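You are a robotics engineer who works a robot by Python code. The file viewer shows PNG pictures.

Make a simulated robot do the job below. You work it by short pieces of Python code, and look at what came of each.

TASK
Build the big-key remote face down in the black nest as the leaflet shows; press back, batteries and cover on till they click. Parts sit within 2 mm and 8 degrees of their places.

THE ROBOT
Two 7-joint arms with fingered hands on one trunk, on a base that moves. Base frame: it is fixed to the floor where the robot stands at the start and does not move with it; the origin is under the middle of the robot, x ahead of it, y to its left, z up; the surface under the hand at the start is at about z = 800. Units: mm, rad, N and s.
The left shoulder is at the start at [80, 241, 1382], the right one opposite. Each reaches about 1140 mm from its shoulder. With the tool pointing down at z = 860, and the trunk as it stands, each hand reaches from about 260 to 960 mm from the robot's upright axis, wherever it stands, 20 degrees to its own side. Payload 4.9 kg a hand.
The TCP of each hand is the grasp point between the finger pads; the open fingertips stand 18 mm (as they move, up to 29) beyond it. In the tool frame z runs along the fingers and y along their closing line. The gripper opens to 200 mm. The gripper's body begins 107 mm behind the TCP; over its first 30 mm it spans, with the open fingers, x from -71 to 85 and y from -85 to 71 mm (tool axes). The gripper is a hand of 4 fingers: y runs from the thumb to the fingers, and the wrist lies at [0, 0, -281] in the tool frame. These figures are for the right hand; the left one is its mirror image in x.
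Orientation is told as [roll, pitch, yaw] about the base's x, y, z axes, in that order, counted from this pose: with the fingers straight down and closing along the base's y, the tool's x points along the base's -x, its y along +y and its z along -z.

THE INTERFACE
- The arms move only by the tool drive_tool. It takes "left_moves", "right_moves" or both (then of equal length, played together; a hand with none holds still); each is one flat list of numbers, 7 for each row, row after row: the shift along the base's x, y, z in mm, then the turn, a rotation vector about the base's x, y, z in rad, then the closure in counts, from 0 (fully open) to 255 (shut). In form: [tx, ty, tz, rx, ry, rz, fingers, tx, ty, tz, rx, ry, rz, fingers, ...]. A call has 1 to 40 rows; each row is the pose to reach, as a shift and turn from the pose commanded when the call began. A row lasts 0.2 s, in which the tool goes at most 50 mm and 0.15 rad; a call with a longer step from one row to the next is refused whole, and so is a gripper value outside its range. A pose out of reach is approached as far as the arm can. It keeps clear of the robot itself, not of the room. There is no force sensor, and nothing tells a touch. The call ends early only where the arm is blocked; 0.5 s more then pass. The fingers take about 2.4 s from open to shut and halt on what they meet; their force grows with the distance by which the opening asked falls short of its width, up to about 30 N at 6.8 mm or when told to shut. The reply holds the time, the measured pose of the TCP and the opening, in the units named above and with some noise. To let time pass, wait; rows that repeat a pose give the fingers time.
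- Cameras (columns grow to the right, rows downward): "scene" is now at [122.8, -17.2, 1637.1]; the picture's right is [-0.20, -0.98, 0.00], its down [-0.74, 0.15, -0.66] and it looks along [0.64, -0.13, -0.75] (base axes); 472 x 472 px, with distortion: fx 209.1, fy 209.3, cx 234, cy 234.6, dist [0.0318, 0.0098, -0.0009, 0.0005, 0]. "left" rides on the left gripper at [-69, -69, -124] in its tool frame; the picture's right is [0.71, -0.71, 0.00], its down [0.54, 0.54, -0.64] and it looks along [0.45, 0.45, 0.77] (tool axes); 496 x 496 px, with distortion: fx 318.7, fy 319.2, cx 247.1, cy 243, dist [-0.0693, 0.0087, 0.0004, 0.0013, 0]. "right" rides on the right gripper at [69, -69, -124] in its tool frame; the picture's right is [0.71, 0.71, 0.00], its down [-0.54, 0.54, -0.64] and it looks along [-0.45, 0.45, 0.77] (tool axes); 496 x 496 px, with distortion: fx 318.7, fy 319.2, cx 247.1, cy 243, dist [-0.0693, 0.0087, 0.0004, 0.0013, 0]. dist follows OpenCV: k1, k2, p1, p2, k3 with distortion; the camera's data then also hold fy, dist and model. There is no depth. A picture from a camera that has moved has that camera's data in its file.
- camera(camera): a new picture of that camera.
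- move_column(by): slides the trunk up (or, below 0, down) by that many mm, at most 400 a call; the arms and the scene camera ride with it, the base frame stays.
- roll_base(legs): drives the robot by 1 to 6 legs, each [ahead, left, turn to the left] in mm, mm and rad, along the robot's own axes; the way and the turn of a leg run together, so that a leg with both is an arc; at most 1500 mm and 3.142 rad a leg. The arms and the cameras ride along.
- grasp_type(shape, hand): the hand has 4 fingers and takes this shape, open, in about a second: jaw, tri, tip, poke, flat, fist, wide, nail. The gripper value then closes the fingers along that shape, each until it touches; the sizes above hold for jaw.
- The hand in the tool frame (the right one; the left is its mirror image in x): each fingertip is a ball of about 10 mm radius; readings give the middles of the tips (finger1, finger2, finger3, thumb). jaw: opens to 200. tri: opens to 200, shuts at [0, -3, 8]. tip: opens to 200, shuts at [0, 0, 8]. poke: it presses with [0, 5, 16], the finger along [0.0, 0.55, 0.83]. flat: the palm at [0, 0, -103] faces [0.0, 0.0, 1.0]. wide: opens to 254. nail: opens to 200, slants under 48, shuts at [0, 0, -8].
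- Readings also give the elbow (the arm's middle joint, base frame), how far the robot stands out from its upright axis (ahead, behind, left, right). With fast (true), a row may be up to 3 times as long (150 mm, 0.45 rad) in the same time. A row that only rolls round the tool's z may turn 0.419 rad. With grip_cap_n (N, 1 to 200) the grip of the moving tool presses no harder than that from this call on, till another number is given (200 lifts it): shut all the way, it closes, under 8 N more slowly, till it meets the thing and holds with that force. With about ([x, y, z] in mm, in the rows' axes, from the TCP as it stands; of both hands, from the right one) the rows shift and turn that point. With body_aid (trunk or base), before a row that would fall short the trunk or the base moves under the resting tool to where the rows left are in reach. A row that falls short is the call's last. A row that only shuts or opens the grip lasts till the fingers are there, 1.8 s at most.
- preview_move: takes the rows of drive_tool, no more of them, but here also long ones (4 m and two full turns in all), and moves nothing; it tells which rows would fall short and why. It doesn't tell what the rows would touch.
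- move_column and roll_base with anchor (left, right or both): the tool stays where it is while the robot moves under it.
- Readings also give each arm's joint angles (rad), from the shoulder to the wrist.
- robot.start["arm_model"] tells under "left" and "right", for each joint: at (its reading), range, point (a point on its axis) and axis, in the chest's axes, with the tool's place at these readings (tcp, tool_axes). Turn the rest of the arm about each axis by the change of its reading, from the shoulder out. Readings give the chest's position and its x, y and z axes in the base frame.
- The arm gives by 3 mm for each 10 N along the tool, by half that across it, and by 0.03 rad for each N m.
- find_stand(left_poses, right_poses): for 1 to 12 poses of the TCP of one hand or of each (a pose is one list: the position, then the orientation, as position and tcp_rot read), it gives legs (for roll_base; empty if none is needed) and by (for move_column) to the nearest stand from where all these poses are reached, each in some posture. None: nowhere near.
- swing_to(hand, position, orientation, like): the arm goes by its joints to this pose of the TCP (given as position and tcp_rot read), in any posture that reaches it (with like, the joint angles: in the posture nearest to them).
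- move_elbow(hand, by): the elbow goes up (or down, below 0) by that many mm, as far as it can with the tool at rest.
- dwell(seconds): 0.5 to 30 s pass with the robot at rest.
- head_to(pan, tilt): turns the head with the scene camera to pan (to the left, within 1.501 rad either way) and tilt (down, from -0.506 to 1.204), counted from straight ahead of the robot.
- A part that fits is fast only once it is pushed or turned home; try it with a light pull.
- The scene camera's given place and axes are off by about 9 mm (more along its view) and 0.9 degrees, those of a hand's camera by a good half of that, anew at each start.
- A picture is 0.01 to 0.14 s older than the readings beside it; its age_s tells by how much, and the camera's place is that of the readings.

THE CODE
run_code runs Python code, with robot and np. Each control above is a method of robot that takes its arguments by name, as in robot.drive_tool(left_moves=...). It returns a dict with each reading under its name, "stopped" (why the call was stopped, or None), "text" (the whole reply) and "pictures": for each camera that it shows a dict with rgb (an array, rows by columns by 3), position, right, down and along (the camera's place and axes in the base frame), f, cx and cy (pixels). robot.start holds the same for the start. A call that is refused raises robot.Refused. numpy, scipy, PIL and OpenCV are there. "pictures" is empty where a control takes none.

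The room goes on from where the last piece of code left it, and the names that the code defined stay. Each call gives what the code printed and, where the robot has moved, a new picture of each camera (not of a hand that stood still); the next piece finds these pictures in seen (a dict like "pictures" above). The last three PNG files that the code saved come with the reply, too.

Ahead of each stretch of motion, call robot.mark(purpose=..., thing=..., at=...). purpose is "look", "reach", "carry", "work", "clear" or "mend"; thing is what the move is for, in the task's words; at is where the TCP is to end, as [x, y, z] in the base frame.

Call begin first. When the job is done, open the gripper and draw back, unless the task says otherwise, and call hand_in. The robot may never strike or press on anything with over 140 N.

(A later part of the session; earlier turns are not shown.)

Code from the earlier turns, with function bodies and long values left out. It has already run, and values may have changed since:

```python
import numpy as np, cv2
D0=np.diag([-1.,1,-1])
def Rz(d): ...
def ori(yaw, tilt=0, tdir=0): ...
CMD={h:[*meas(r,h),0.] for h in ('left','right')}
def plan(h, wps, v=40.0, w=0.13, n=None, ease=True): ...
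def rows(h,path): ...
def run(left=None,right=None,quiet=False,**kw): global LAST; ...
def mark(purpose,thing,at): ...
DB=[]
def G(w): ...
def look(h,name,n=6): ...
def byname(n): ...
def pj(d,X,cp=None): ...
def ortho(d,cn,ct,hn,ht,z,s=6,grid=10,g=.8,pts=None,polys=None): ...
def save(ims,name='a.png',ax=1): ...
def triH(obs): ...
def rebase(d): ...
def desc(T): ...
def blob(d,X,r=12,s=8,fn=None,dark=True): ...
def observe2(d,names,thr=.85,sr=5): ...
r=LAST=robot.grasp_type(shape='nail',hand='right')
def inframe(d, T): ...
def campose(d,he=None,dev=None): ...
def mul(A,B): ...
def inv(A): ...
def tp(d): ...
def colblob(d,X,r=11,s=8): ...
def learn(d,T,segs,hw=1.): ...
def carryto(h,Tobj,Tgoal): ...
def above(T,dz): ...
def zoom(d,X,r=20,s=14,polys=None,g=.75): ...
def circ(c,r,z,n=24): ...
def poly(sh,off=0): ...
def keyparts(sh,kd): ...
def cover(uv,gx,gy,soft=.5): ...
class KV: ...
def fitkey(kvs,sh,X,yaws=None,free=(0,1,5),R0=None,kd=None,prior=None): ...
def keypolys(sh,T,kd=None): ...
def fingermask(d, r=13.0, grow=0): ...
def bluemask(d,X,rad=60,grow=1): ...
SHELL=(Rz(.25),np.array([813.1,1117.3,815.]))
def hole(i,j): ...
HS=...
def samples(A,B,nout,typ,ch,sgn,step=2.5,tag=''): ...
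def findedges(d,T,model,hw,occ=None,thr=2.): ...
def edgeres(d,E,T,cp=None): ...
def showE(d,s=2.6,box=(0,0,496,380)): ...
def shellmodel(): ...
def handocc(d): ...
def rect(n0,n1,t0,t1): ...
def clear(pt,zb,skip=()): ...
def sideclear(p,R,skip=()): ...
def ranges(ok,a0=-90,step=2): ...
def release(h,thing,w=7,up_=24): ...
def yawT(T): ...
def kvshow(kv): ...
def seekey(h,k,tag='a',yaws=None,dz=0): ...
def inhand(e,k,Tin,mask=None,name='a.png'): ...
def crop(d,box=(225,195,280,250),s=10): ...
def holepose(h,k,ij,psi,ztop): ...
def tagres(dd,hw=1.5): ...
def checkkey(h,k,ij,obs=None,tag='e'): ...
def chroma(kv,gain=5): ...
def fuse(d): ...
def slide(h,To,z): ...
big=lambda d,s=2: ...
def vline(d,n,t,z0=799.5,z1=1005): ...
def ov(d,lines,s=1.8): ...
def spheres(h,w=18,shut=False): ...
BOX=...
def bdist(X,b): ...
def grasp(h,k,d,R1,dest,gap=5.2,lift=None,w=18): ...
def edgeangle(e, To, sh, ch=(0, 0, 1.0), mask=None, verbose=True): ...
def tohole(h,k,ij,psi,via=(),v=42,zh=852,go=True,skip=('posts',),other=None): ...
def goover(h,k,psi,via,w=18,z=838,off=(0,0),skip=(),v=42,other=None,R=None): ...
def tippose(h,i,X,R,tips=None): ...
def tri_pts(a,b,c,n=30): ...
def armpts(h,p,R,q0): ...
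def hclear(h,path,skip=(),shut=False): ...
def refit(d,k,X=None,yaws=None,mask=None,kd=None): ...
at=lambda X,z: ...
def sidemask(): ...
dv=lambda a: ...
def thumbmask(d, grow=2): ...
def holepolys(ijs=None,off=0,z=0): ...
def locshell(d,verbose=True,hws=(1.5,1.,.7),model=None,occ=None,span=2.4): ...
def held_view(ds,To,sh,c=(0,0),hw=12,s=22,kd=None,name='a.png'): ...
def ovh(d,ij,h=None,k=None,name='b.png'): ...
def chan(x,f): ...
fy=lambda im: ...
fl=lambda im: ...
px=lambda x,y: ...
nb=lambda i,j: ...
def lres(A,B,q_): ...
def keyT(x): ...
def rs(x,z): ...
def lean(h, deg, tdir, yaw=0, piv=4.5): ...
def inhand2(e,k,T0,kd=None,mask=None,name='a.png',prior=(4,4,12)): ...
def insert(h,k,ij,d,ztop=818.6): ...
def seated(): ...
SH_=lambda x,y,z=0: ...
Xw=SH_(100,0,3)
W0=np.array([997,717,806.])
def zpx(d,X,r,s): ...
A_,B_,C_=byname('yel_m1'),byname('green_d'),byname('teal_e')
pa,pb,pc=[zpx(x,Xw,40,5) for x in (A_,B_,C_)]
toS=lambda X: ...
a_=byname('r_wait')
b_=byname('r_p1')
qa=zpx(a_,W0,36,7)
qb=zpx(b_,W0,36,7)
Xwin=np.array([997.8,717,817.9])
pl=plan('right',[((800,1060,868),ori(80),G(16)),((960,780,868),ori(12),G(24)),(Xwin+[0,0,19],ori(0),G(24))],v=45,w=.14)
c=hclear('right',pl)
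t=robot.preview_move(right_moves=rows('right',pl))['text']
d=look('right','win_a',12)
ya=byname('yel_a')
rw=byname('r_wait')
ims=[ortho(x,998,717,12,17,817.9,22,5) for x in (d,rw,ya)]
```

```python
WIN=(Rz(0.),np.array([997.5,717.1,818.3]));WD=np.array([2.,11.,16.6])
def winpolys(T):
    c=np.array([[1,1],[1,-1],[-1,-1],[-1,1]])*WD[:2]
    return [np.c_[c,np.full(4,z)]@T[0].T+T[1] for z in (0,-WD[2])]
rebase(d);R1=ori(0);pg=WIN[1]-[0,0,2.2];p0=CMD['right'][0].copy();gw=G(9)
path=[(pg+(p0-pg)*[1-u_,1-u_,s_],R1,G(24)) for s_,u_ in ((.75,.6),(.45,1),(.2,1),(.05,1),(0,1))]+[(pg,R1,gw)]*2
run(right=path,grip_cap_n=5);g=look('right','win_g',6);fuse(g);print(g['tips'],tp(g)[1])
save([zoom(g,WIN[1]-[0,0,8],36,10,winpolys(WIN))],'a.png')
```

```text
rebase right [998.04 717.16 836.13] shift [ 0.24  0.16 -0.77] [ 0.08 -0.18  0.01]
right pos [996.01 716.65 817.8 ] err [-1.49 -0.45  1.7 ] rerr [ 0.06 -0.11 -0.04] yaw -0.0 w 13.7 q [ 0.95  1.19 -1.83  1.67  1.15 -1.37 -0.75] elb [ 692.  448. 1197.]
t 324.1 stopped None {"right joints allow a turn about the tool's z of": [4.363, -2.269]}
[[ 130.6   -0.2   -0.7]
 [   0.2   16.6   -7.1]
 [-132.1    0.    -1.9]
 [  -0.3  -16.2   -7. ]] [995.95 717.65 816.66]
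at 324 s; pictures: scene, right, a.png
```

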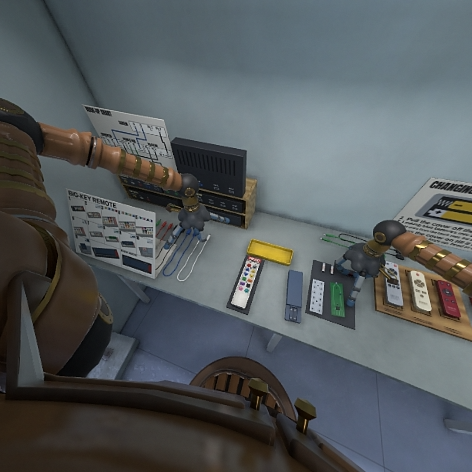

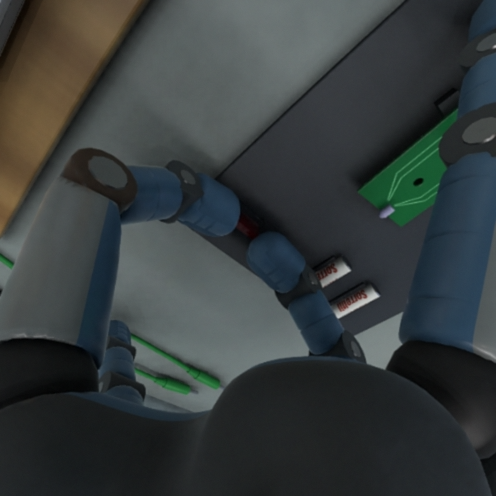

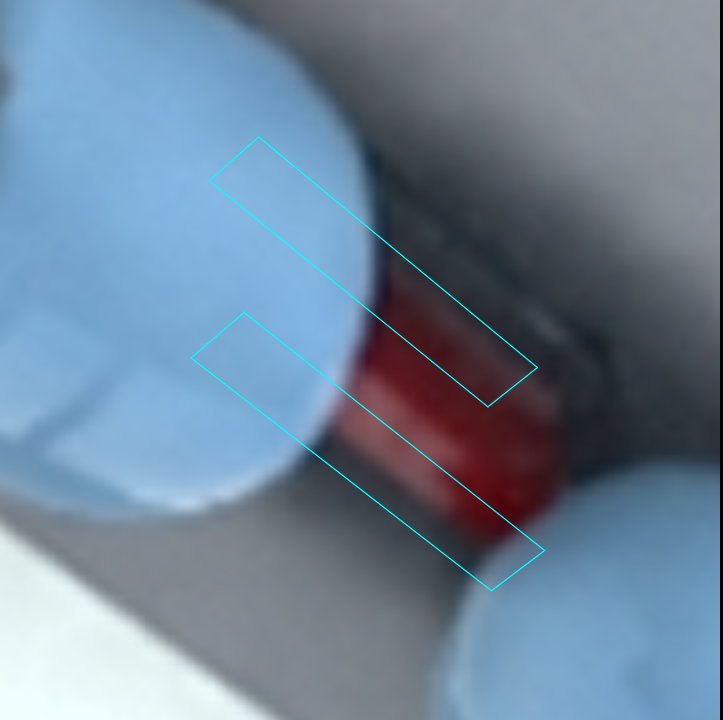

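```python
import inspect
print(LAST['text'])
print(BOX)
print(WD,WIN)
g=byname('win_g')
save([big(g,2) if False else zoom(g,WIN[1],70,7,winpolys(WIN))],'a.png')
print([d['name'] for d in DB][-40:])
```

```text
clock: 324.1
left_position: [1601.0, 465.5, 878.7]
left_tcp_rot: [0.004, -0.006, 1.751]
left_gripper_width: 6.8
left_shape: nail
left_fingertips: [[-145.3, -0.5, -13.2], [-0.1, 12.5, -8.0], [145.5, 0.0, -12.7], [-0.6, -13.4, -7.8]]
left_joint angles: [1.002, 1.723, -2.224, 1.888, 1.518, -0.908, -1.415]
left_elbow: [1546.5, 791.5, 1422.7]
right_position: [1223.8, -89.1, 817.8]
right_tcp_rot: [0.001, -0.002, -0.697]
right_gripper_width: 13.7
right_shape: nail
right_fingertips: [[130.6, -0.2, -0.7], [0.2, 16.6, -7.1], [-132.1, 0.0, -1.9], [-0.3, -16.2, -7.0]]
right_joint angles: [0.949, 1.185, -1.827, 1.67, 1.147, -1.367, -0.752]
right_elbow: [818.2, -100.0, 1197.4]
right joints allow a turn about the tool's z of: [4.363, -2.269]
trunk travel left (down, up): [-396.0, 444.0]
robot x, y, heading: [899.4, 551.0, -0.691]
stands out: [805.0, 300.0, 692.0, 636.0]
chest position: [904.9, 548.2, 1376.6]
chest axes: [[0.7695, -0.6386, -0.0045], [0.6386, 0.7695, -0.0004], [0.0037, -0.0026, 1.0]]
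head pan, tilt: [0.349, 0.901]
{'shelf': ((1092, 1206, 790), (1260, 1900, 1005)), 'tv': ((1090, 1228, 1005), (1260, 1560, 1075)), 'card': ((1093, 1540, 1005), (1260, 1900, 1250)), 'leafbase': ((712, 1494, 790), (895, 1910, 806)), 'wall': ((1255, 0, 790), (1400, 2000, 2000)), 'tray': ((953, 958, 790), (1035, 1162, 822)), 'posts': ((810, 1114, 790), (886, 1121, 832)), 'remotes': ((915, 345, 790), (1115, 606, 832)), 'plugs': ((962, 1362, 790), (1008, 1860, 812))}
[ 2.  11.  16.6] (array([[1., 0., 0.],
       [0., 1., 0.],
       [0., 0., 1.]]), array([997.5, 717.1, 818.3]))
['yel_d2', 'yel_e', 'green_a', 'green_g', 'green_b', 'green_c', 'green_d', 'green_e', 'black_a', 'purple_a2', 'purple_g', 'purple_b', 'purple_c', 'purple_d', 'purple_e', 'pink_a', 'pink_g', 'pink_b', 'pink_c', 'pink_d', 'pink_e', 'black_a2', 'black_g', 'black_b', 'black_c', 'black_d', 'l_blk', 'black_e', 'teal_a', 'teal_g', 'teal_b', 'teal_c', 'teal_d', 'teal_d2', 'teal_d3', 'teal_d4', 'teal_d5', 'teal_e', 'win_a', 'win_g']
at 324 s; pictures: a.png
```

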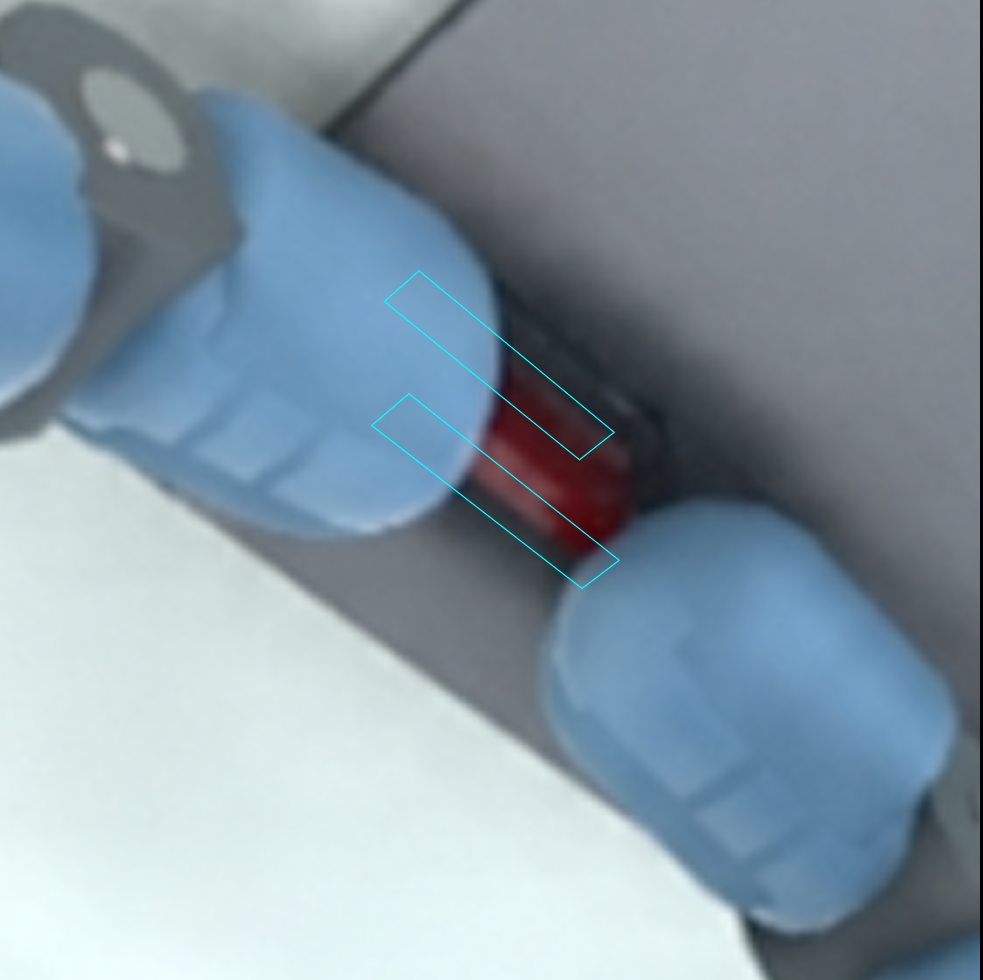

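```python
a=byname('win_a')
save([zoom(a,WIN[1]-[0,0,8],40,9,winpolys(WIN)),zoom(a,WIN[1]-[0,0,8],40,9)],'a.png')
save([big(g,1.6),big(a,1.6)],'b.png')
te=byname('teal_e')
X=SH_(98.45,-.35,3)
save([zoom(te,X,45,8),big(byname('r_hi'),1.45)],'c.png')
print(tp(a)[1],tp(te)[1])
```

```text
[998.04 717.16 836.13] [ 777.75 1103.77  854.3 ]
at 324 s; pictures: a.png, b.png, c.png
```

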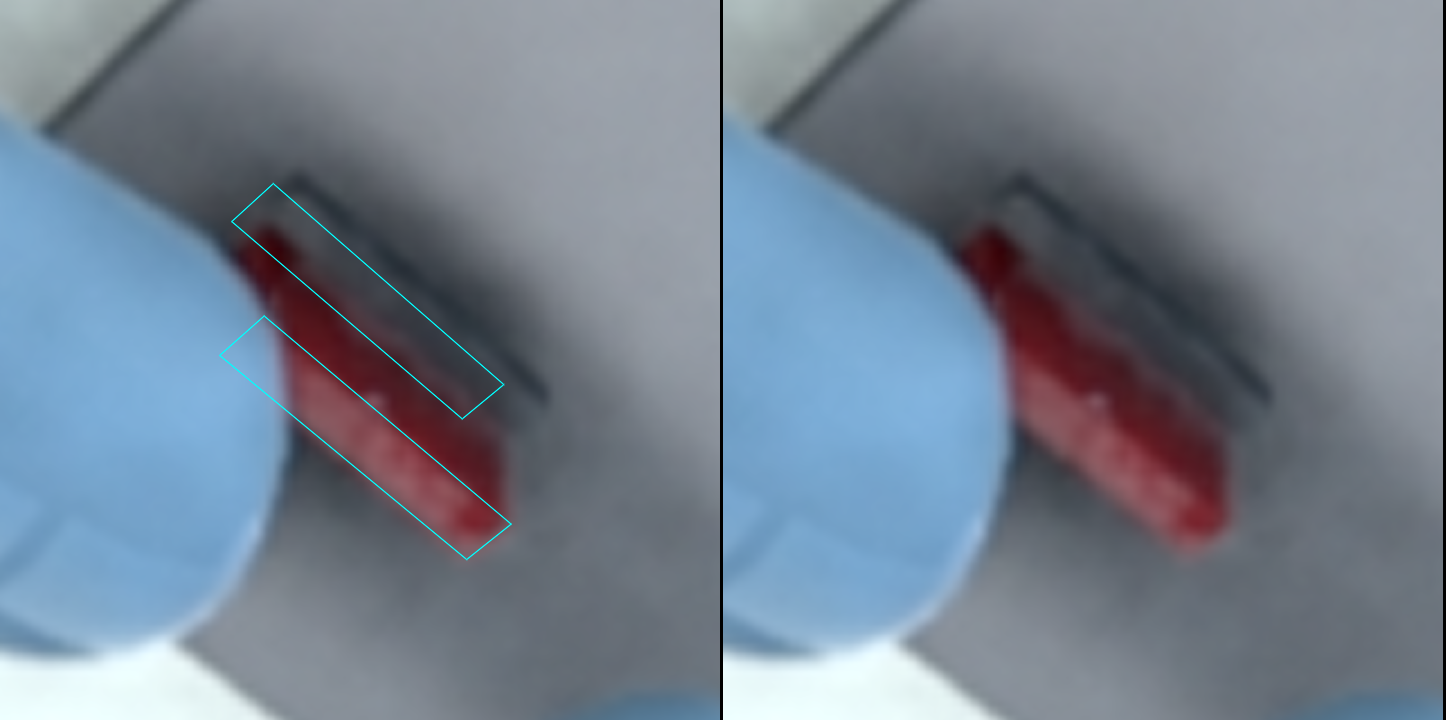

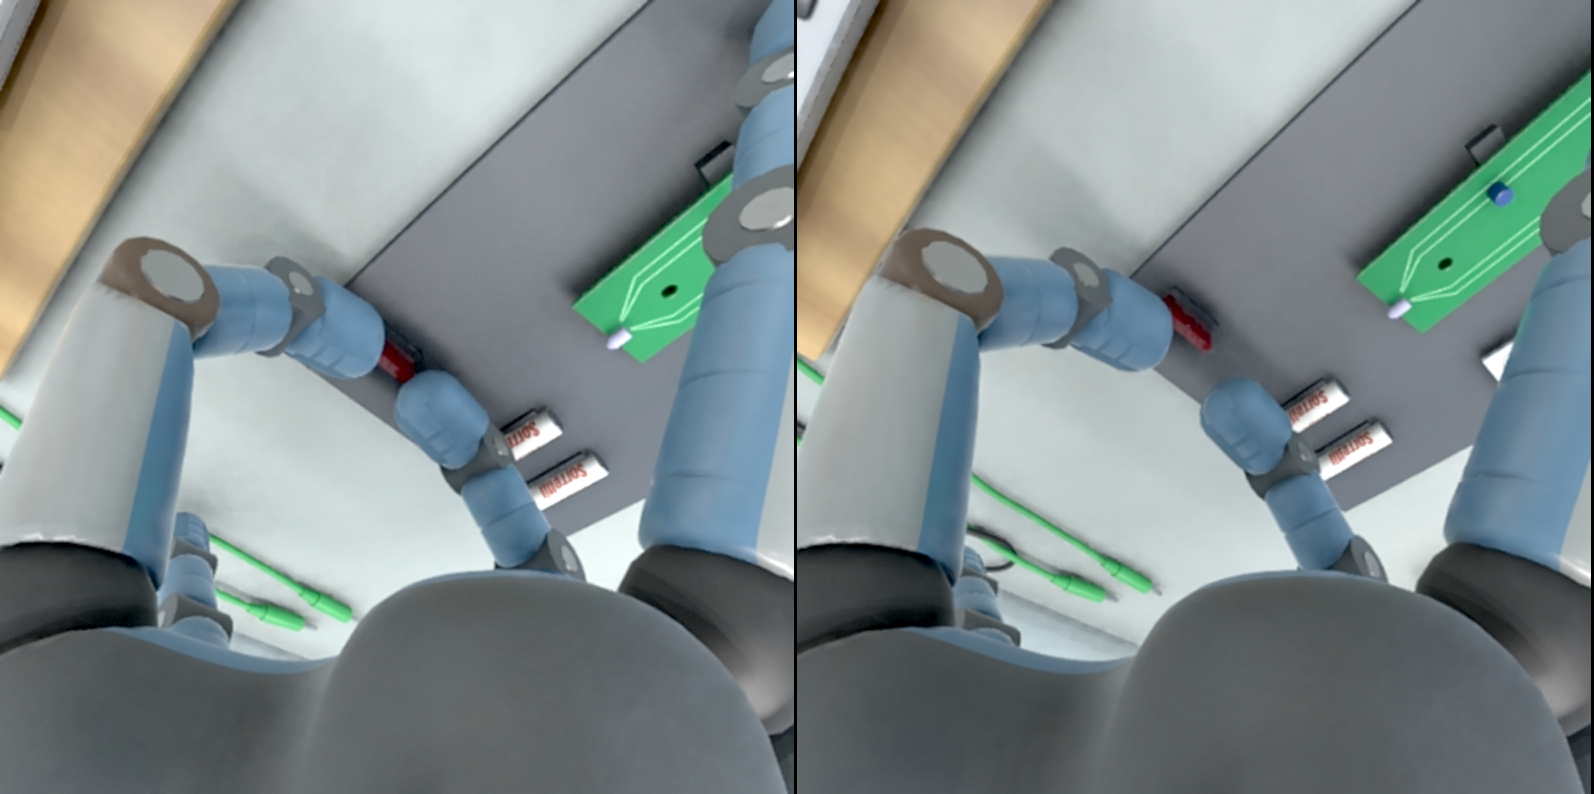

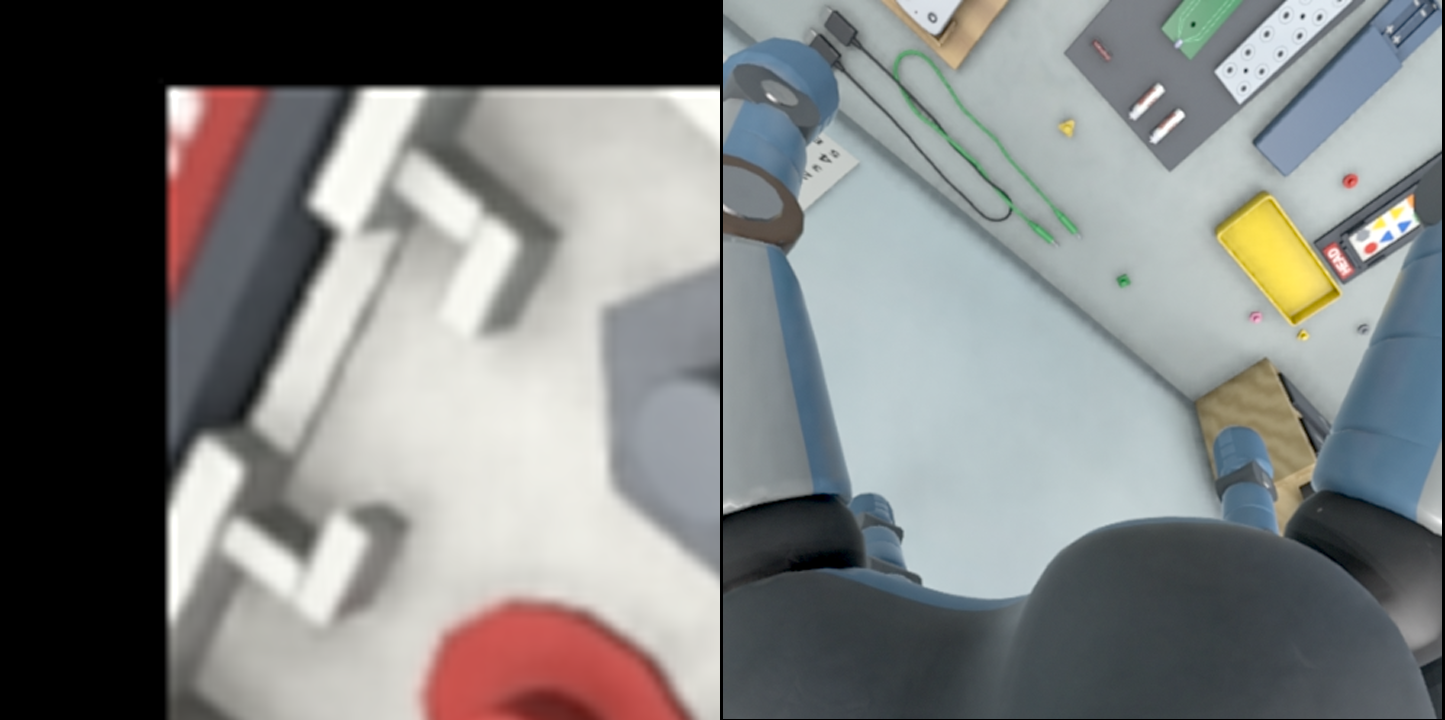

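```python
r=robot.camera(camera='right');print(r.keys());print(r.get('right_fingertips'),r.get('right_gripper_width'),r.get('clock'))
for d in DB[-40:]:
    if d['h']=='right': print(d['name'],d['w'],d['tips'][[0,2]].round(1).tolist())
print(HS)
print([ (ij,hole(*ij).round(1)) for ij in HS])
```

```text
dict_keys(['stopped', 'text', 'taken', 'pictures'])
None None None
yel_d2 1.2 [[121.9, -0.4, 3.5], [-121.8, 0.6, 1.9]]
yel_e 7.2 [[144.2, -0.4, -11.6], [-143.5, -0.2, -12.0]]
green_a 14.0 [[145.8, -0.2, -12.7], [-146.0, 0.2, -12.7]]
green_g 2.8 [[132.2, 0.0, -1.4], [-131.1, -0.7, -1.7]]
green_b 2.3 [[120.0, 0.3, 4.4], [-121.8, -0.3, 4.6]]
green_c 2.3 [[120.0, 0.3, 4.4], [-121.8, -0.3, 4.6]]
green_d 1.2 [[120.0, 0.3, 4.4], [-121.8, -0.3, 4.6]]
green_e 6.8 [[146.0, -0.6, -13.4], [-145.2, 0.1, -12.6]]
black_a 17.1 [[146.0, -0.6, -13.4], [-145.2, 0.1, -12.6]]
black_a2 17.1 [[146.0, -0.6, -13.4], [-145.2, 0.1, -12.6]]
black_g 1.2 [[130.5, 0.4, -2.2], [-130.2, 0.1, -1.1]]
black_b 1.1 [[120.0, 0.5, 4.0], [-120.7, 0.1, 2.0]]
black_c 1.0 [[120.0, 0.5, 4.0], [-120.7, 0.1, 2.0]]
black_d 1.0 [[120.0, 0.5, 4.0], [-120.7, 0.1, 2.0]]
black_e 11.7 [[146.7, -0.2, -12.8], [-146.2, -0.8, -13.8]]
teal_a 16.0 [[146.7, -0.2, -12.8], [-146.2, -0.8, -13.8]]
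teal_g 3.5 [[132.2, 0.4, -2.4], [-133.7, -0.4, -3.7]]
teal_b 2.8 [[122.6, 0.4, 4.0], [-121.6, -0.4, 2.8]]
teal_c 0.9 [[132.9, -0.6, -1.6], [-131.1, 0.1, -1.5]]
teal_d 2.3 [[122.7, 0.4, 2.1], [-122.0, 0.6, 3.0]]
teal_d2 2.6 [[122.3, 0.7, 3.5], [-120.9, -0.1, 3.8]]
teal_d3 1.9 [[122.3, 0.7, 3.5], [-120.9, -0.1, 3.8]]
teal_d4 2.3 [[122.3, 0.7, 3.5], [-120.9, -0.1, 3.8]]
teal_d5 1.8 [[123.9, 0.4, 2.2], [-124.2, -0.2, 2.0]]
teal_e 11.4 [[145.9, -0.1, -13.5], [-146.0, 0.2, -13.5]]
win_a 21.6 [[145.9, -0.1, -13.5], [-146.0, 0.2, -13.5]]
win_g 13.7 [[130.6, -0.2, -0.7], [-132.1, 0.0, -1.9]]
{(0, 0): ('circ', 0), (0, 1): ('hex', 0), (1, 0): ('tri', 0), (1, 1): ('tri', 0), (2, 0): ('tri', 180), (2, 1): ('tri', 180), (3, 0): ('sq', 0), (3, 1): ('obl', 0), (4, 0): ('obl', 0), (4, 1): ('sq', 0), (5, 0): ('pent', 0), (5, 1): ('circ', 0)}
[((0, 0), array([ 893.5, 1130.2,  815. ])), ((0, 1), array([ 893.7, 1105.2,  815. ])), ((1, 0), array([ 870.5, 1130.1,  815. ])), ((1, 1), array([ 870.7, 1105.1,  815. ])), ((2, 0), array([ 847.5, 1130. ,  815. ])), ((2, 1), array([ 847.7, 1105. ,  815. ])), ((3, 0), array([ 824.5, 1129.9,  815. ])), ((3, 1), array([ 824.7, 1104.9,  815. ])), ((4, 0), array([ 801.5, 1129.7,  815. ])), ((4, 1), array([ 801.7, 1104.7,  815. ])), ((5, 0), array([ 778.5, 1129.6,  815. ])), ((5, 1), array([ 778.7, 1104.6,  815. ]))]
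at 324 s; pictures: none, as the robot has not moved
```

```python
h='right';p0,R0,gw=CMD[h][0].copy(),CMD[h][1],CMD[h][2]
mark('carry','IR window',[911.5,1117.4,830])
path=[(p0+[0,0,dz],R0,gw) for dz in (2,7,14,22,29,33)]
run(right=path,grip_cap_n=3)
b=look(h,'win_b');fuse(b);print(b['tips'],b['w'],tp(b)[1])
fuse(g)
Tw=mul(inv(tp(g)),WIN);Tb=mul(tp(b),Tw)
save([zoom(b,Tb[1]-[0,0,8],40,9,winpolys(Tb)),zoom(b,Tb[1]-[0,0,8],40,9)],'a.png')
```

```text
right pos [996.77 716.37 851.9 ] err [-0.73 -0.73  2.8 ] rerr [-0.17  0.23  0.08] yaw 0.1 w 13.7 q [ 0.95  1.23 -1.8   1.71  1.19 -1.41 -0.73] elb [ 697.  443. 1219.]
t 325.8 stopped None {"right joints allow a turn about the tool's z of": [4.363, -2.269]}
[[ 132.1    0.    -2.2]
 [   0.2   18.6   -7.1]
 [-130.5    0.3   -2.5]
 [   0.5  -16.9   -7.9]] 13.7 [996.53 716.6  850.32]
at 326 s; pictures: scene, right, a.png
```

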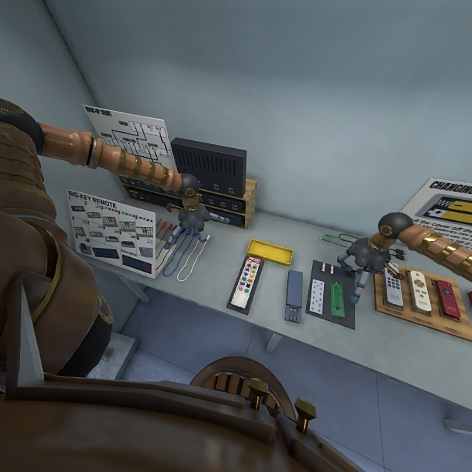

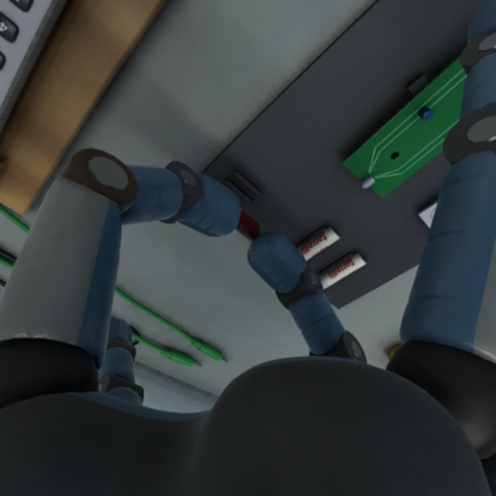

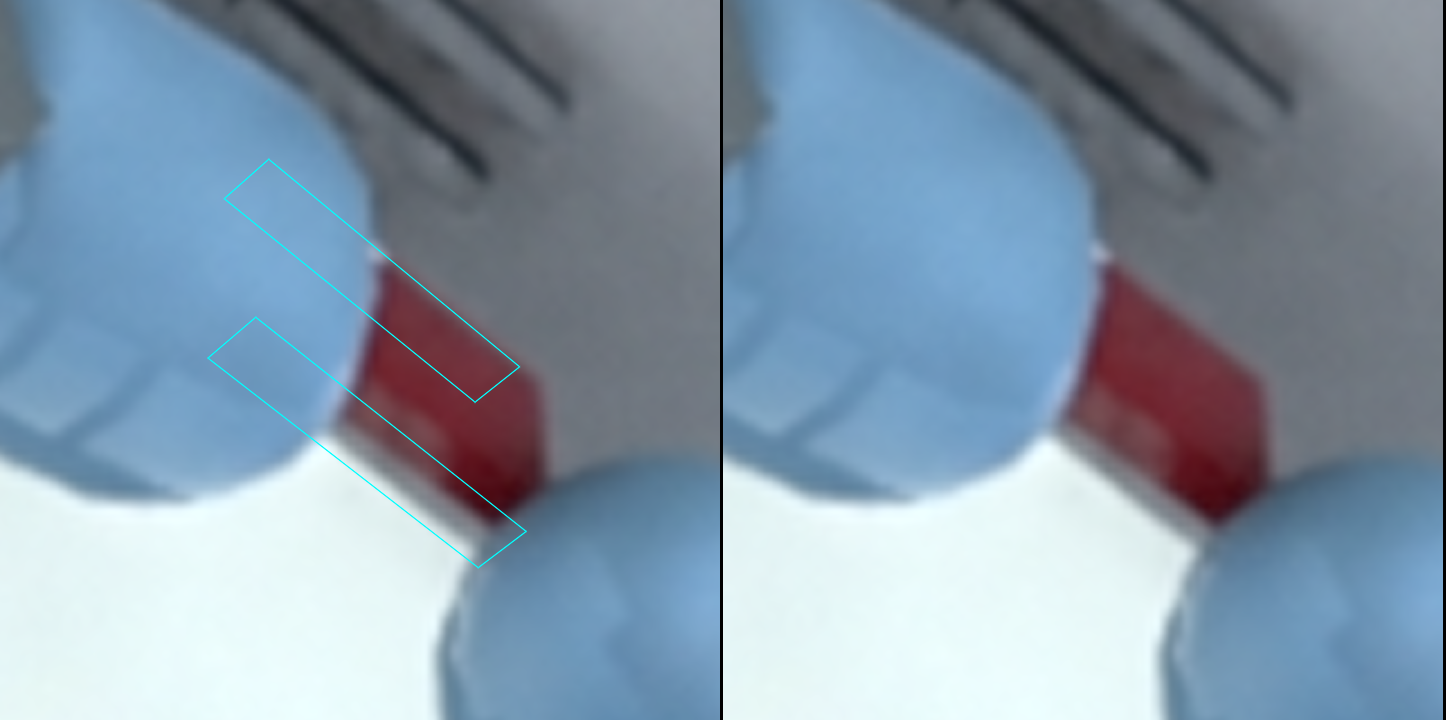

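```python
h='right'
S0=SH_(98.45,-.35,0);print(S0)
R1=ori(.25)
path=plan(h,[([990,760,866],None,gw),([930,1060,868],R1,gw),([S0[0]-.5,S0[1]-4,856],R1,gw),([S0[0]-.5,S0[1],843],R1,gw)],v=40)
print(len(path),hclear(h,path,shut=True))
run(right=path,grip_cap_n=3)
c=look(h,'win_c',10);locshell(c);print(c['tips'],c['w'],desc(tp(c)))
def slotpolys():
    P=[[SH_(x,y,6) for x,y in ((96.2,-11.7),(100.7,-11.7),(100.7,11),(96.2,11))]]
    P+=[[SH_(x,y,6.7) for x,y in ((100.7,7.4),(100.7,20),(103.5,20),(103.5,7.4))]]
    return [np.array(p) for p in P]
Tc=mul(tp(c),Tw)
save([zoom(c,Tc[1]-[0,0,16],45,8,winpolys(Tc)+slotpolys()),zoom(c,Tc[1]-[0,0,16],45,8)],'a.png')
save([ov(c,seated())],'b.png')
```

```text
[ 911.55 1117.38  815.  ]
13 {'tray': (6.5, 12), 'posts': (10.3, 12)}
right pos [ 910.1  1116.69  844.6 ] err [-0.95 -0.69  1.6 ] rerr [0.29 0.17 0.06] yaw 0.3 w 14.1 q [ 0.23  1.1  -1.67  1.62  1.1  -1.5  -0.14] elb [ 817.  713. 1174.]
t 329.6 stopped None {"right joints allow a turn about the tool's z of": [3.665, -2.967]}
win_c edges 84 good 81 med px 0.07 corr [ 0.14 -0.42 -0.22 -0.03 -0.01  0.07]
[[ 130.5   -0.1   -1.6]
 [  -0.2   18.    -7. ]
 [-130.5    0.3   -2.5]
 [   0.5  -16.9   -7.9]] 14.1 pos [ 910.12 1116.88  844.03] roll 179.69 pitch -0.17 yaw -179.53
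at 330 s; pictures: scene, right, a.png, b.png
```

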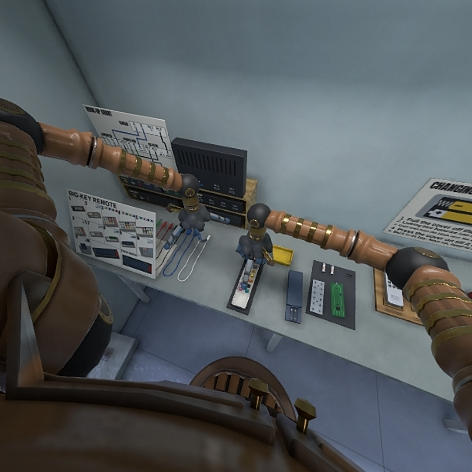

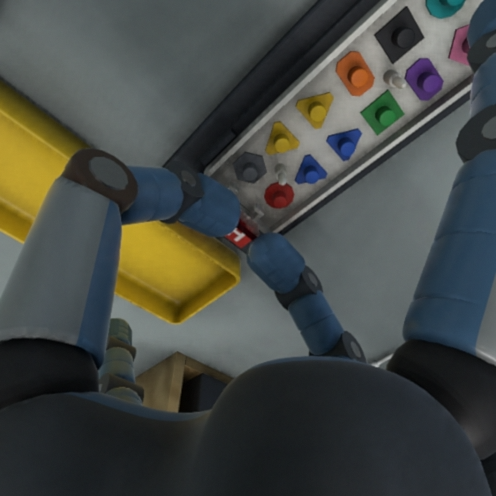

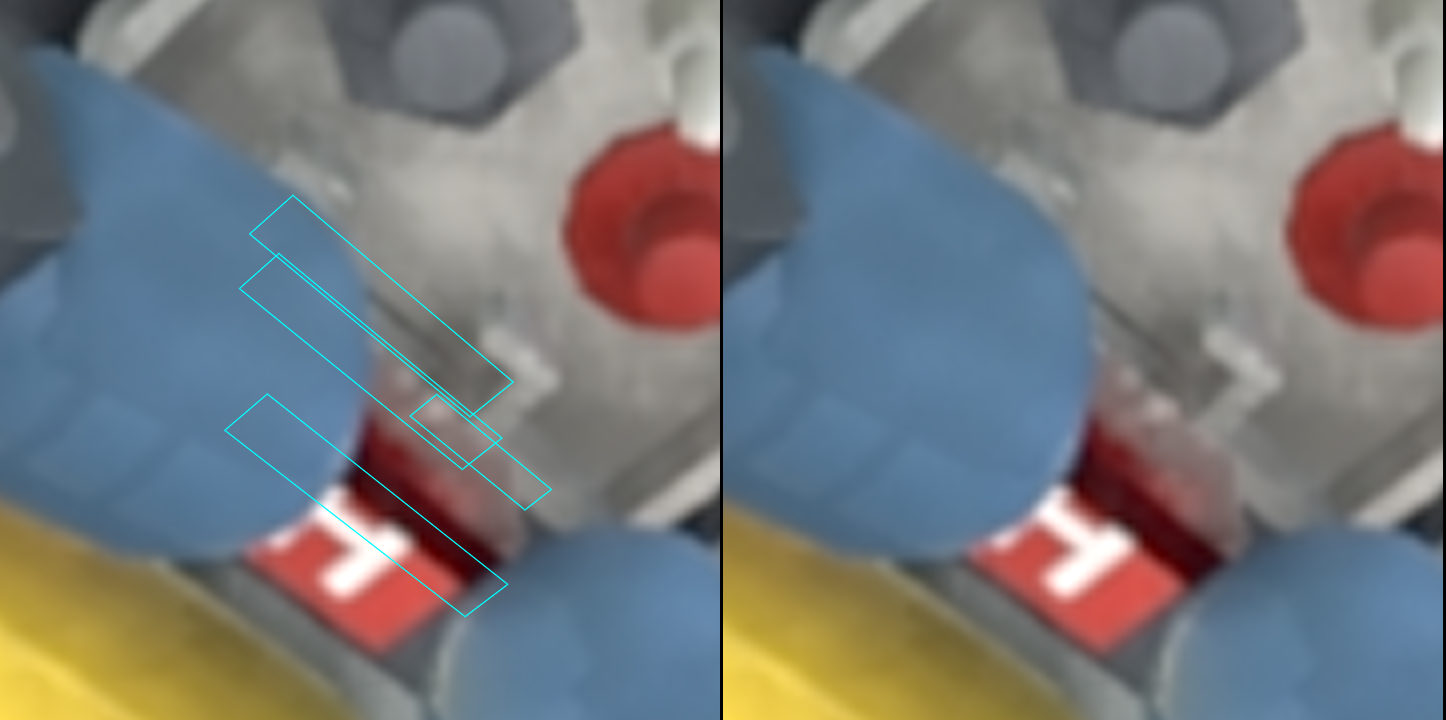

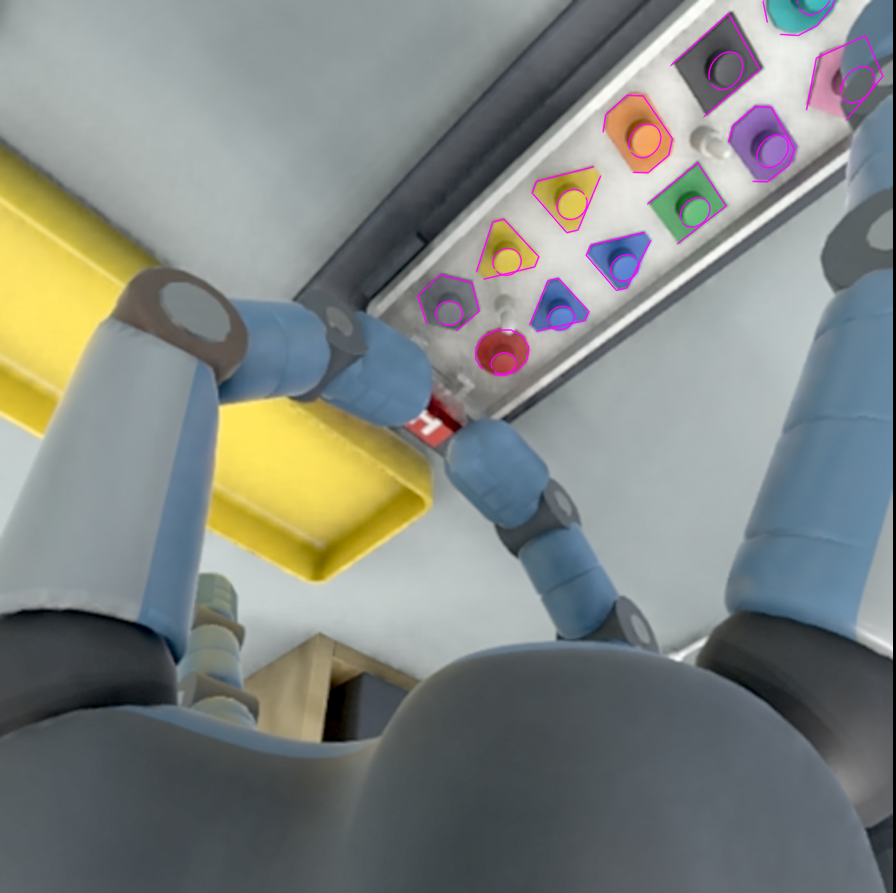

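```python
def redz(d,u,r=22,s=16,polys=None):
    im=np.asarray(d['rgb'],np.float32);red=(im[...,0]-(im[...,1]+im[...,2])/2)/(im.sum(2)/3+10)
    e=dict(d);e['rgb']=np.repeat(np.clip(red+.15,0,.75)[...,None]*255,3,2)
    return zoom(e,u,r,s,polys,g=1)
Xb=Tb[1]+[0,3,-8];Xc_=Tc[1]+[0,3,-8]
print(pj(b,Xb),pj(c,Xc_),pj(g,WIN[1]+[0,3,-8]))
save([zoom(b,Xb,22,11),zoom(c,Xc_,22,11),zoom(g,WIN[1]+[0,3,-8],22,11)],'a.png')
save([redz(b,Xb,22,11,winpolys(Tb)),redz(c,Xc_,22,11,winpolys(Tc)),redz(g,WIN[1]+[0,3,-8],22,11,winpolys(WIN))],'b.png')
print(Tw)
```

```text
[243.85 224.39] [243.73 224.28] [243.87 224.26]
(array([[-1.,  0., -0.],
       [ 0.,  1.,  0.],
       [ 0.,  0., -1.]]), array([-1.56, -0.55, -1.64]))
at 330 s; pictures: a.png, b.png
```

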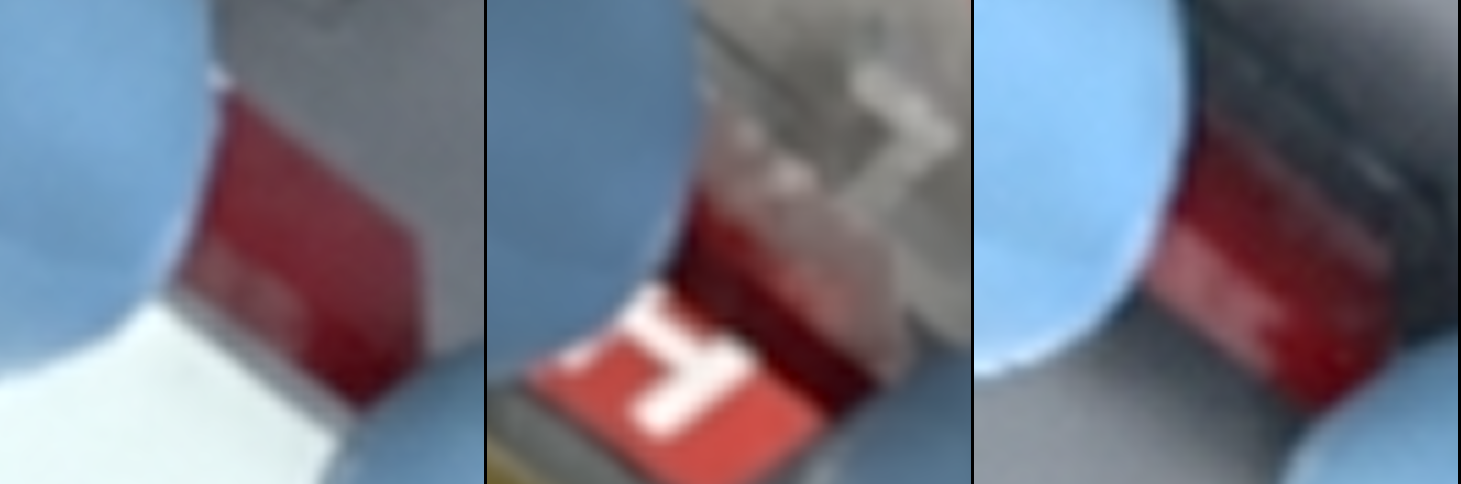

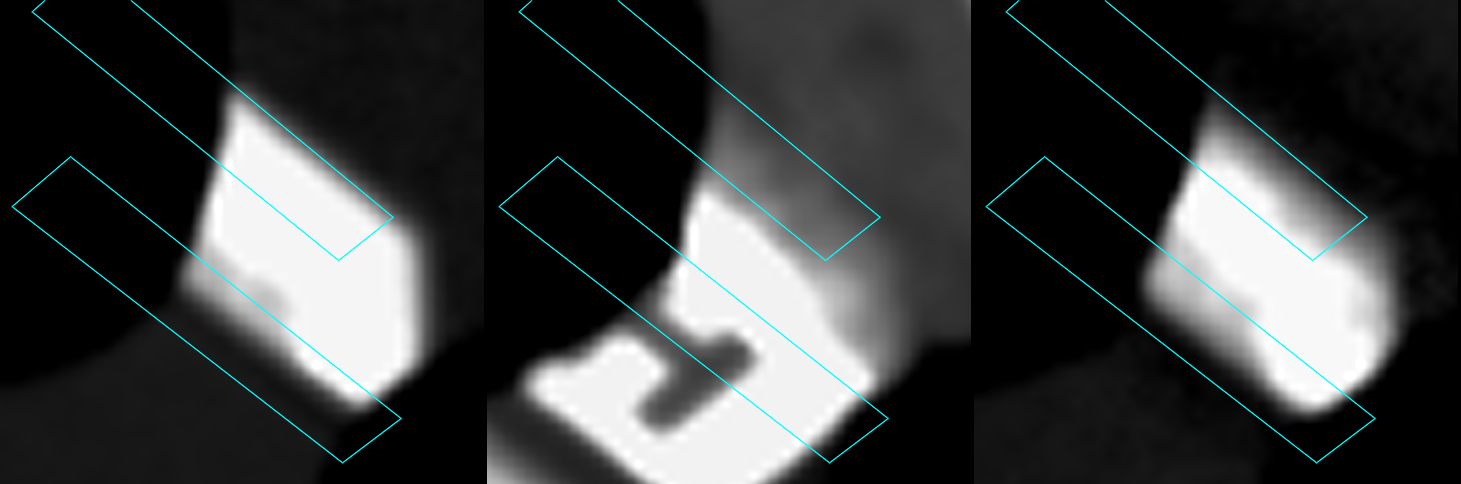

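```python
fuse(a)
ims=[ortho(x,997.5,717.1,14,18,z,14,5) for x,z in ((a,818.3),(g,818.3),(b,806))]
save(ims,'a.png')
# all stored views of the window
L=[]
for d in DB:
    if d['name'] in('win_b','win_c','win_g'): continue
    try:
        cc,Rr=campose(d);Xc=(WIN[1]-cc)@Rr
    except Exception as e: continue
    if Xc[2]>50 and np.abs(Xc[:2]/Xc[2]).max()<.78:
        u=pj(d,WIN[1])
        if u[1]<350 and not handocc(d)[int(u[1]),int(u[0])]: L.append((np.linalg.norm(Xc),d))
L.sort(key=lambda x:x[0]);print([(d['name'],round(r),(campose(d)[0]-WIN[1]).round()) for r,d in L[:10]])
save([zoom(d,WIN[1]-[0,0,7],15,12) for r,d in L[:4]],'b.png')
```

```text
Traceback (most recent call last):
  File "code200", line 14, in <module>
    if u[1]<350 and not handocc(d)[int(u[1]),int(u[0])]: L.append((np.linalg.norm(Xc),d))
                        ~~~~~~~^^^
  File "code69", line 9, in handocc
    for n,t in enumerate(d['tips']):
                         ~^^^^^^^^
KeyError: 'tips'
at 330 s; pictures: a.png
```

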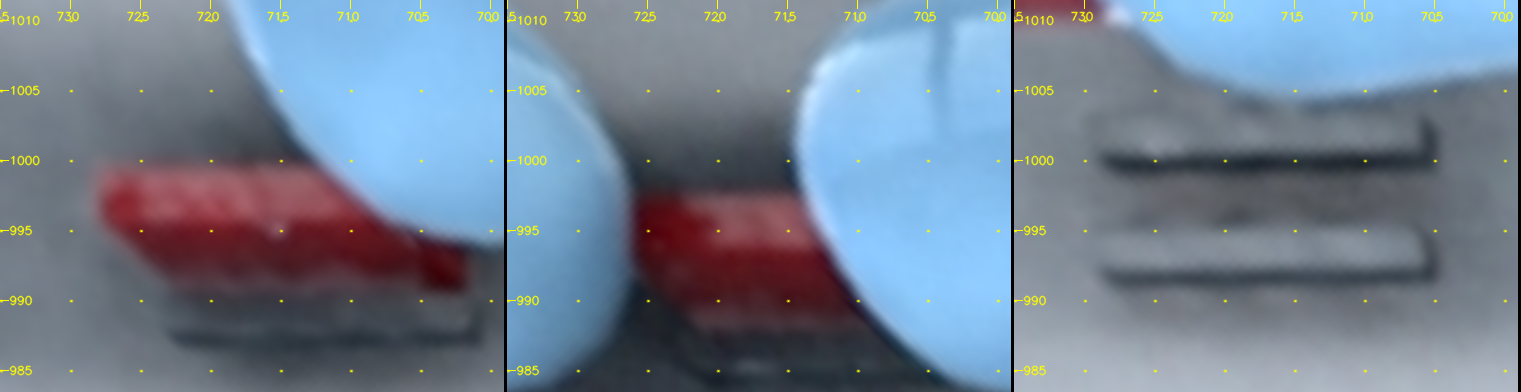

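```python
def toolview(d,z,hw=14,s=18,c=(0,0),polys=None):
    R,p=tp(d);T=(R@D0.T,p);return ortho(inframe(d,T),c[0],c[1],hw,hw,z,s,5,polys=polys)
save([toolview(x,1.6,c=(-2,3)) for x in (g,b,c)],'a.png')
L=[]
for d in DB:
    if d['name'] in('win_b','win_c','win_g','win_a'): continue
    try:
        cc,Rr=campose(d);Xc=(WIN[1]-cc)@Rr
    except Exception as e: continue
    if Xc[2]>50 and np.abs(Xc[:2]/Xc[2]).max()<.78:
        u=pj(d,WIN[1])
        if u[1]<350 and ('tips' not in d or not handocc(d)[int(u[1]),int(u[0])]): L.append((np.linalg.norm(Xc),d))
L.sort(key=lambda x:x[0]);print([(d['name'],round(r),(campose(d)[0]-WIN[1]).round()) for r,d in L[:10]])
save([zoom(d,WIN[1]-[0,0,7],15,12,winpolys(WIN)) for r,d in L[:4]],'b.png')
save([zoom(d,WIN[1]-[0,0,7],15,12) for r,d in L[:4]],'c.png')
```

```text
[('yel_g', 182, array([112., -64., 129.])), ('yel_a', 202, array([110., -68., 155.])), ('r_wait', 203, array([110., -69., 155.])), ('yel_b', 203, array([111., -66., 156.])), ('r_p1', 410, array([-23., -55., 406.])), ('r_shell_hi', 494, array([-279., -113.,  391.])), ('r_p2', 539, array([-22., -55., 535.])), ('r_hi', 539, array([-23., -54., 536.])), ('r_start', 756, array([-289., -568.,  406.])), ('l_hi', 837, array([-124.,  709.,  427.]))]
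at 330 s; pictures: a.png, b.png, c.png
```

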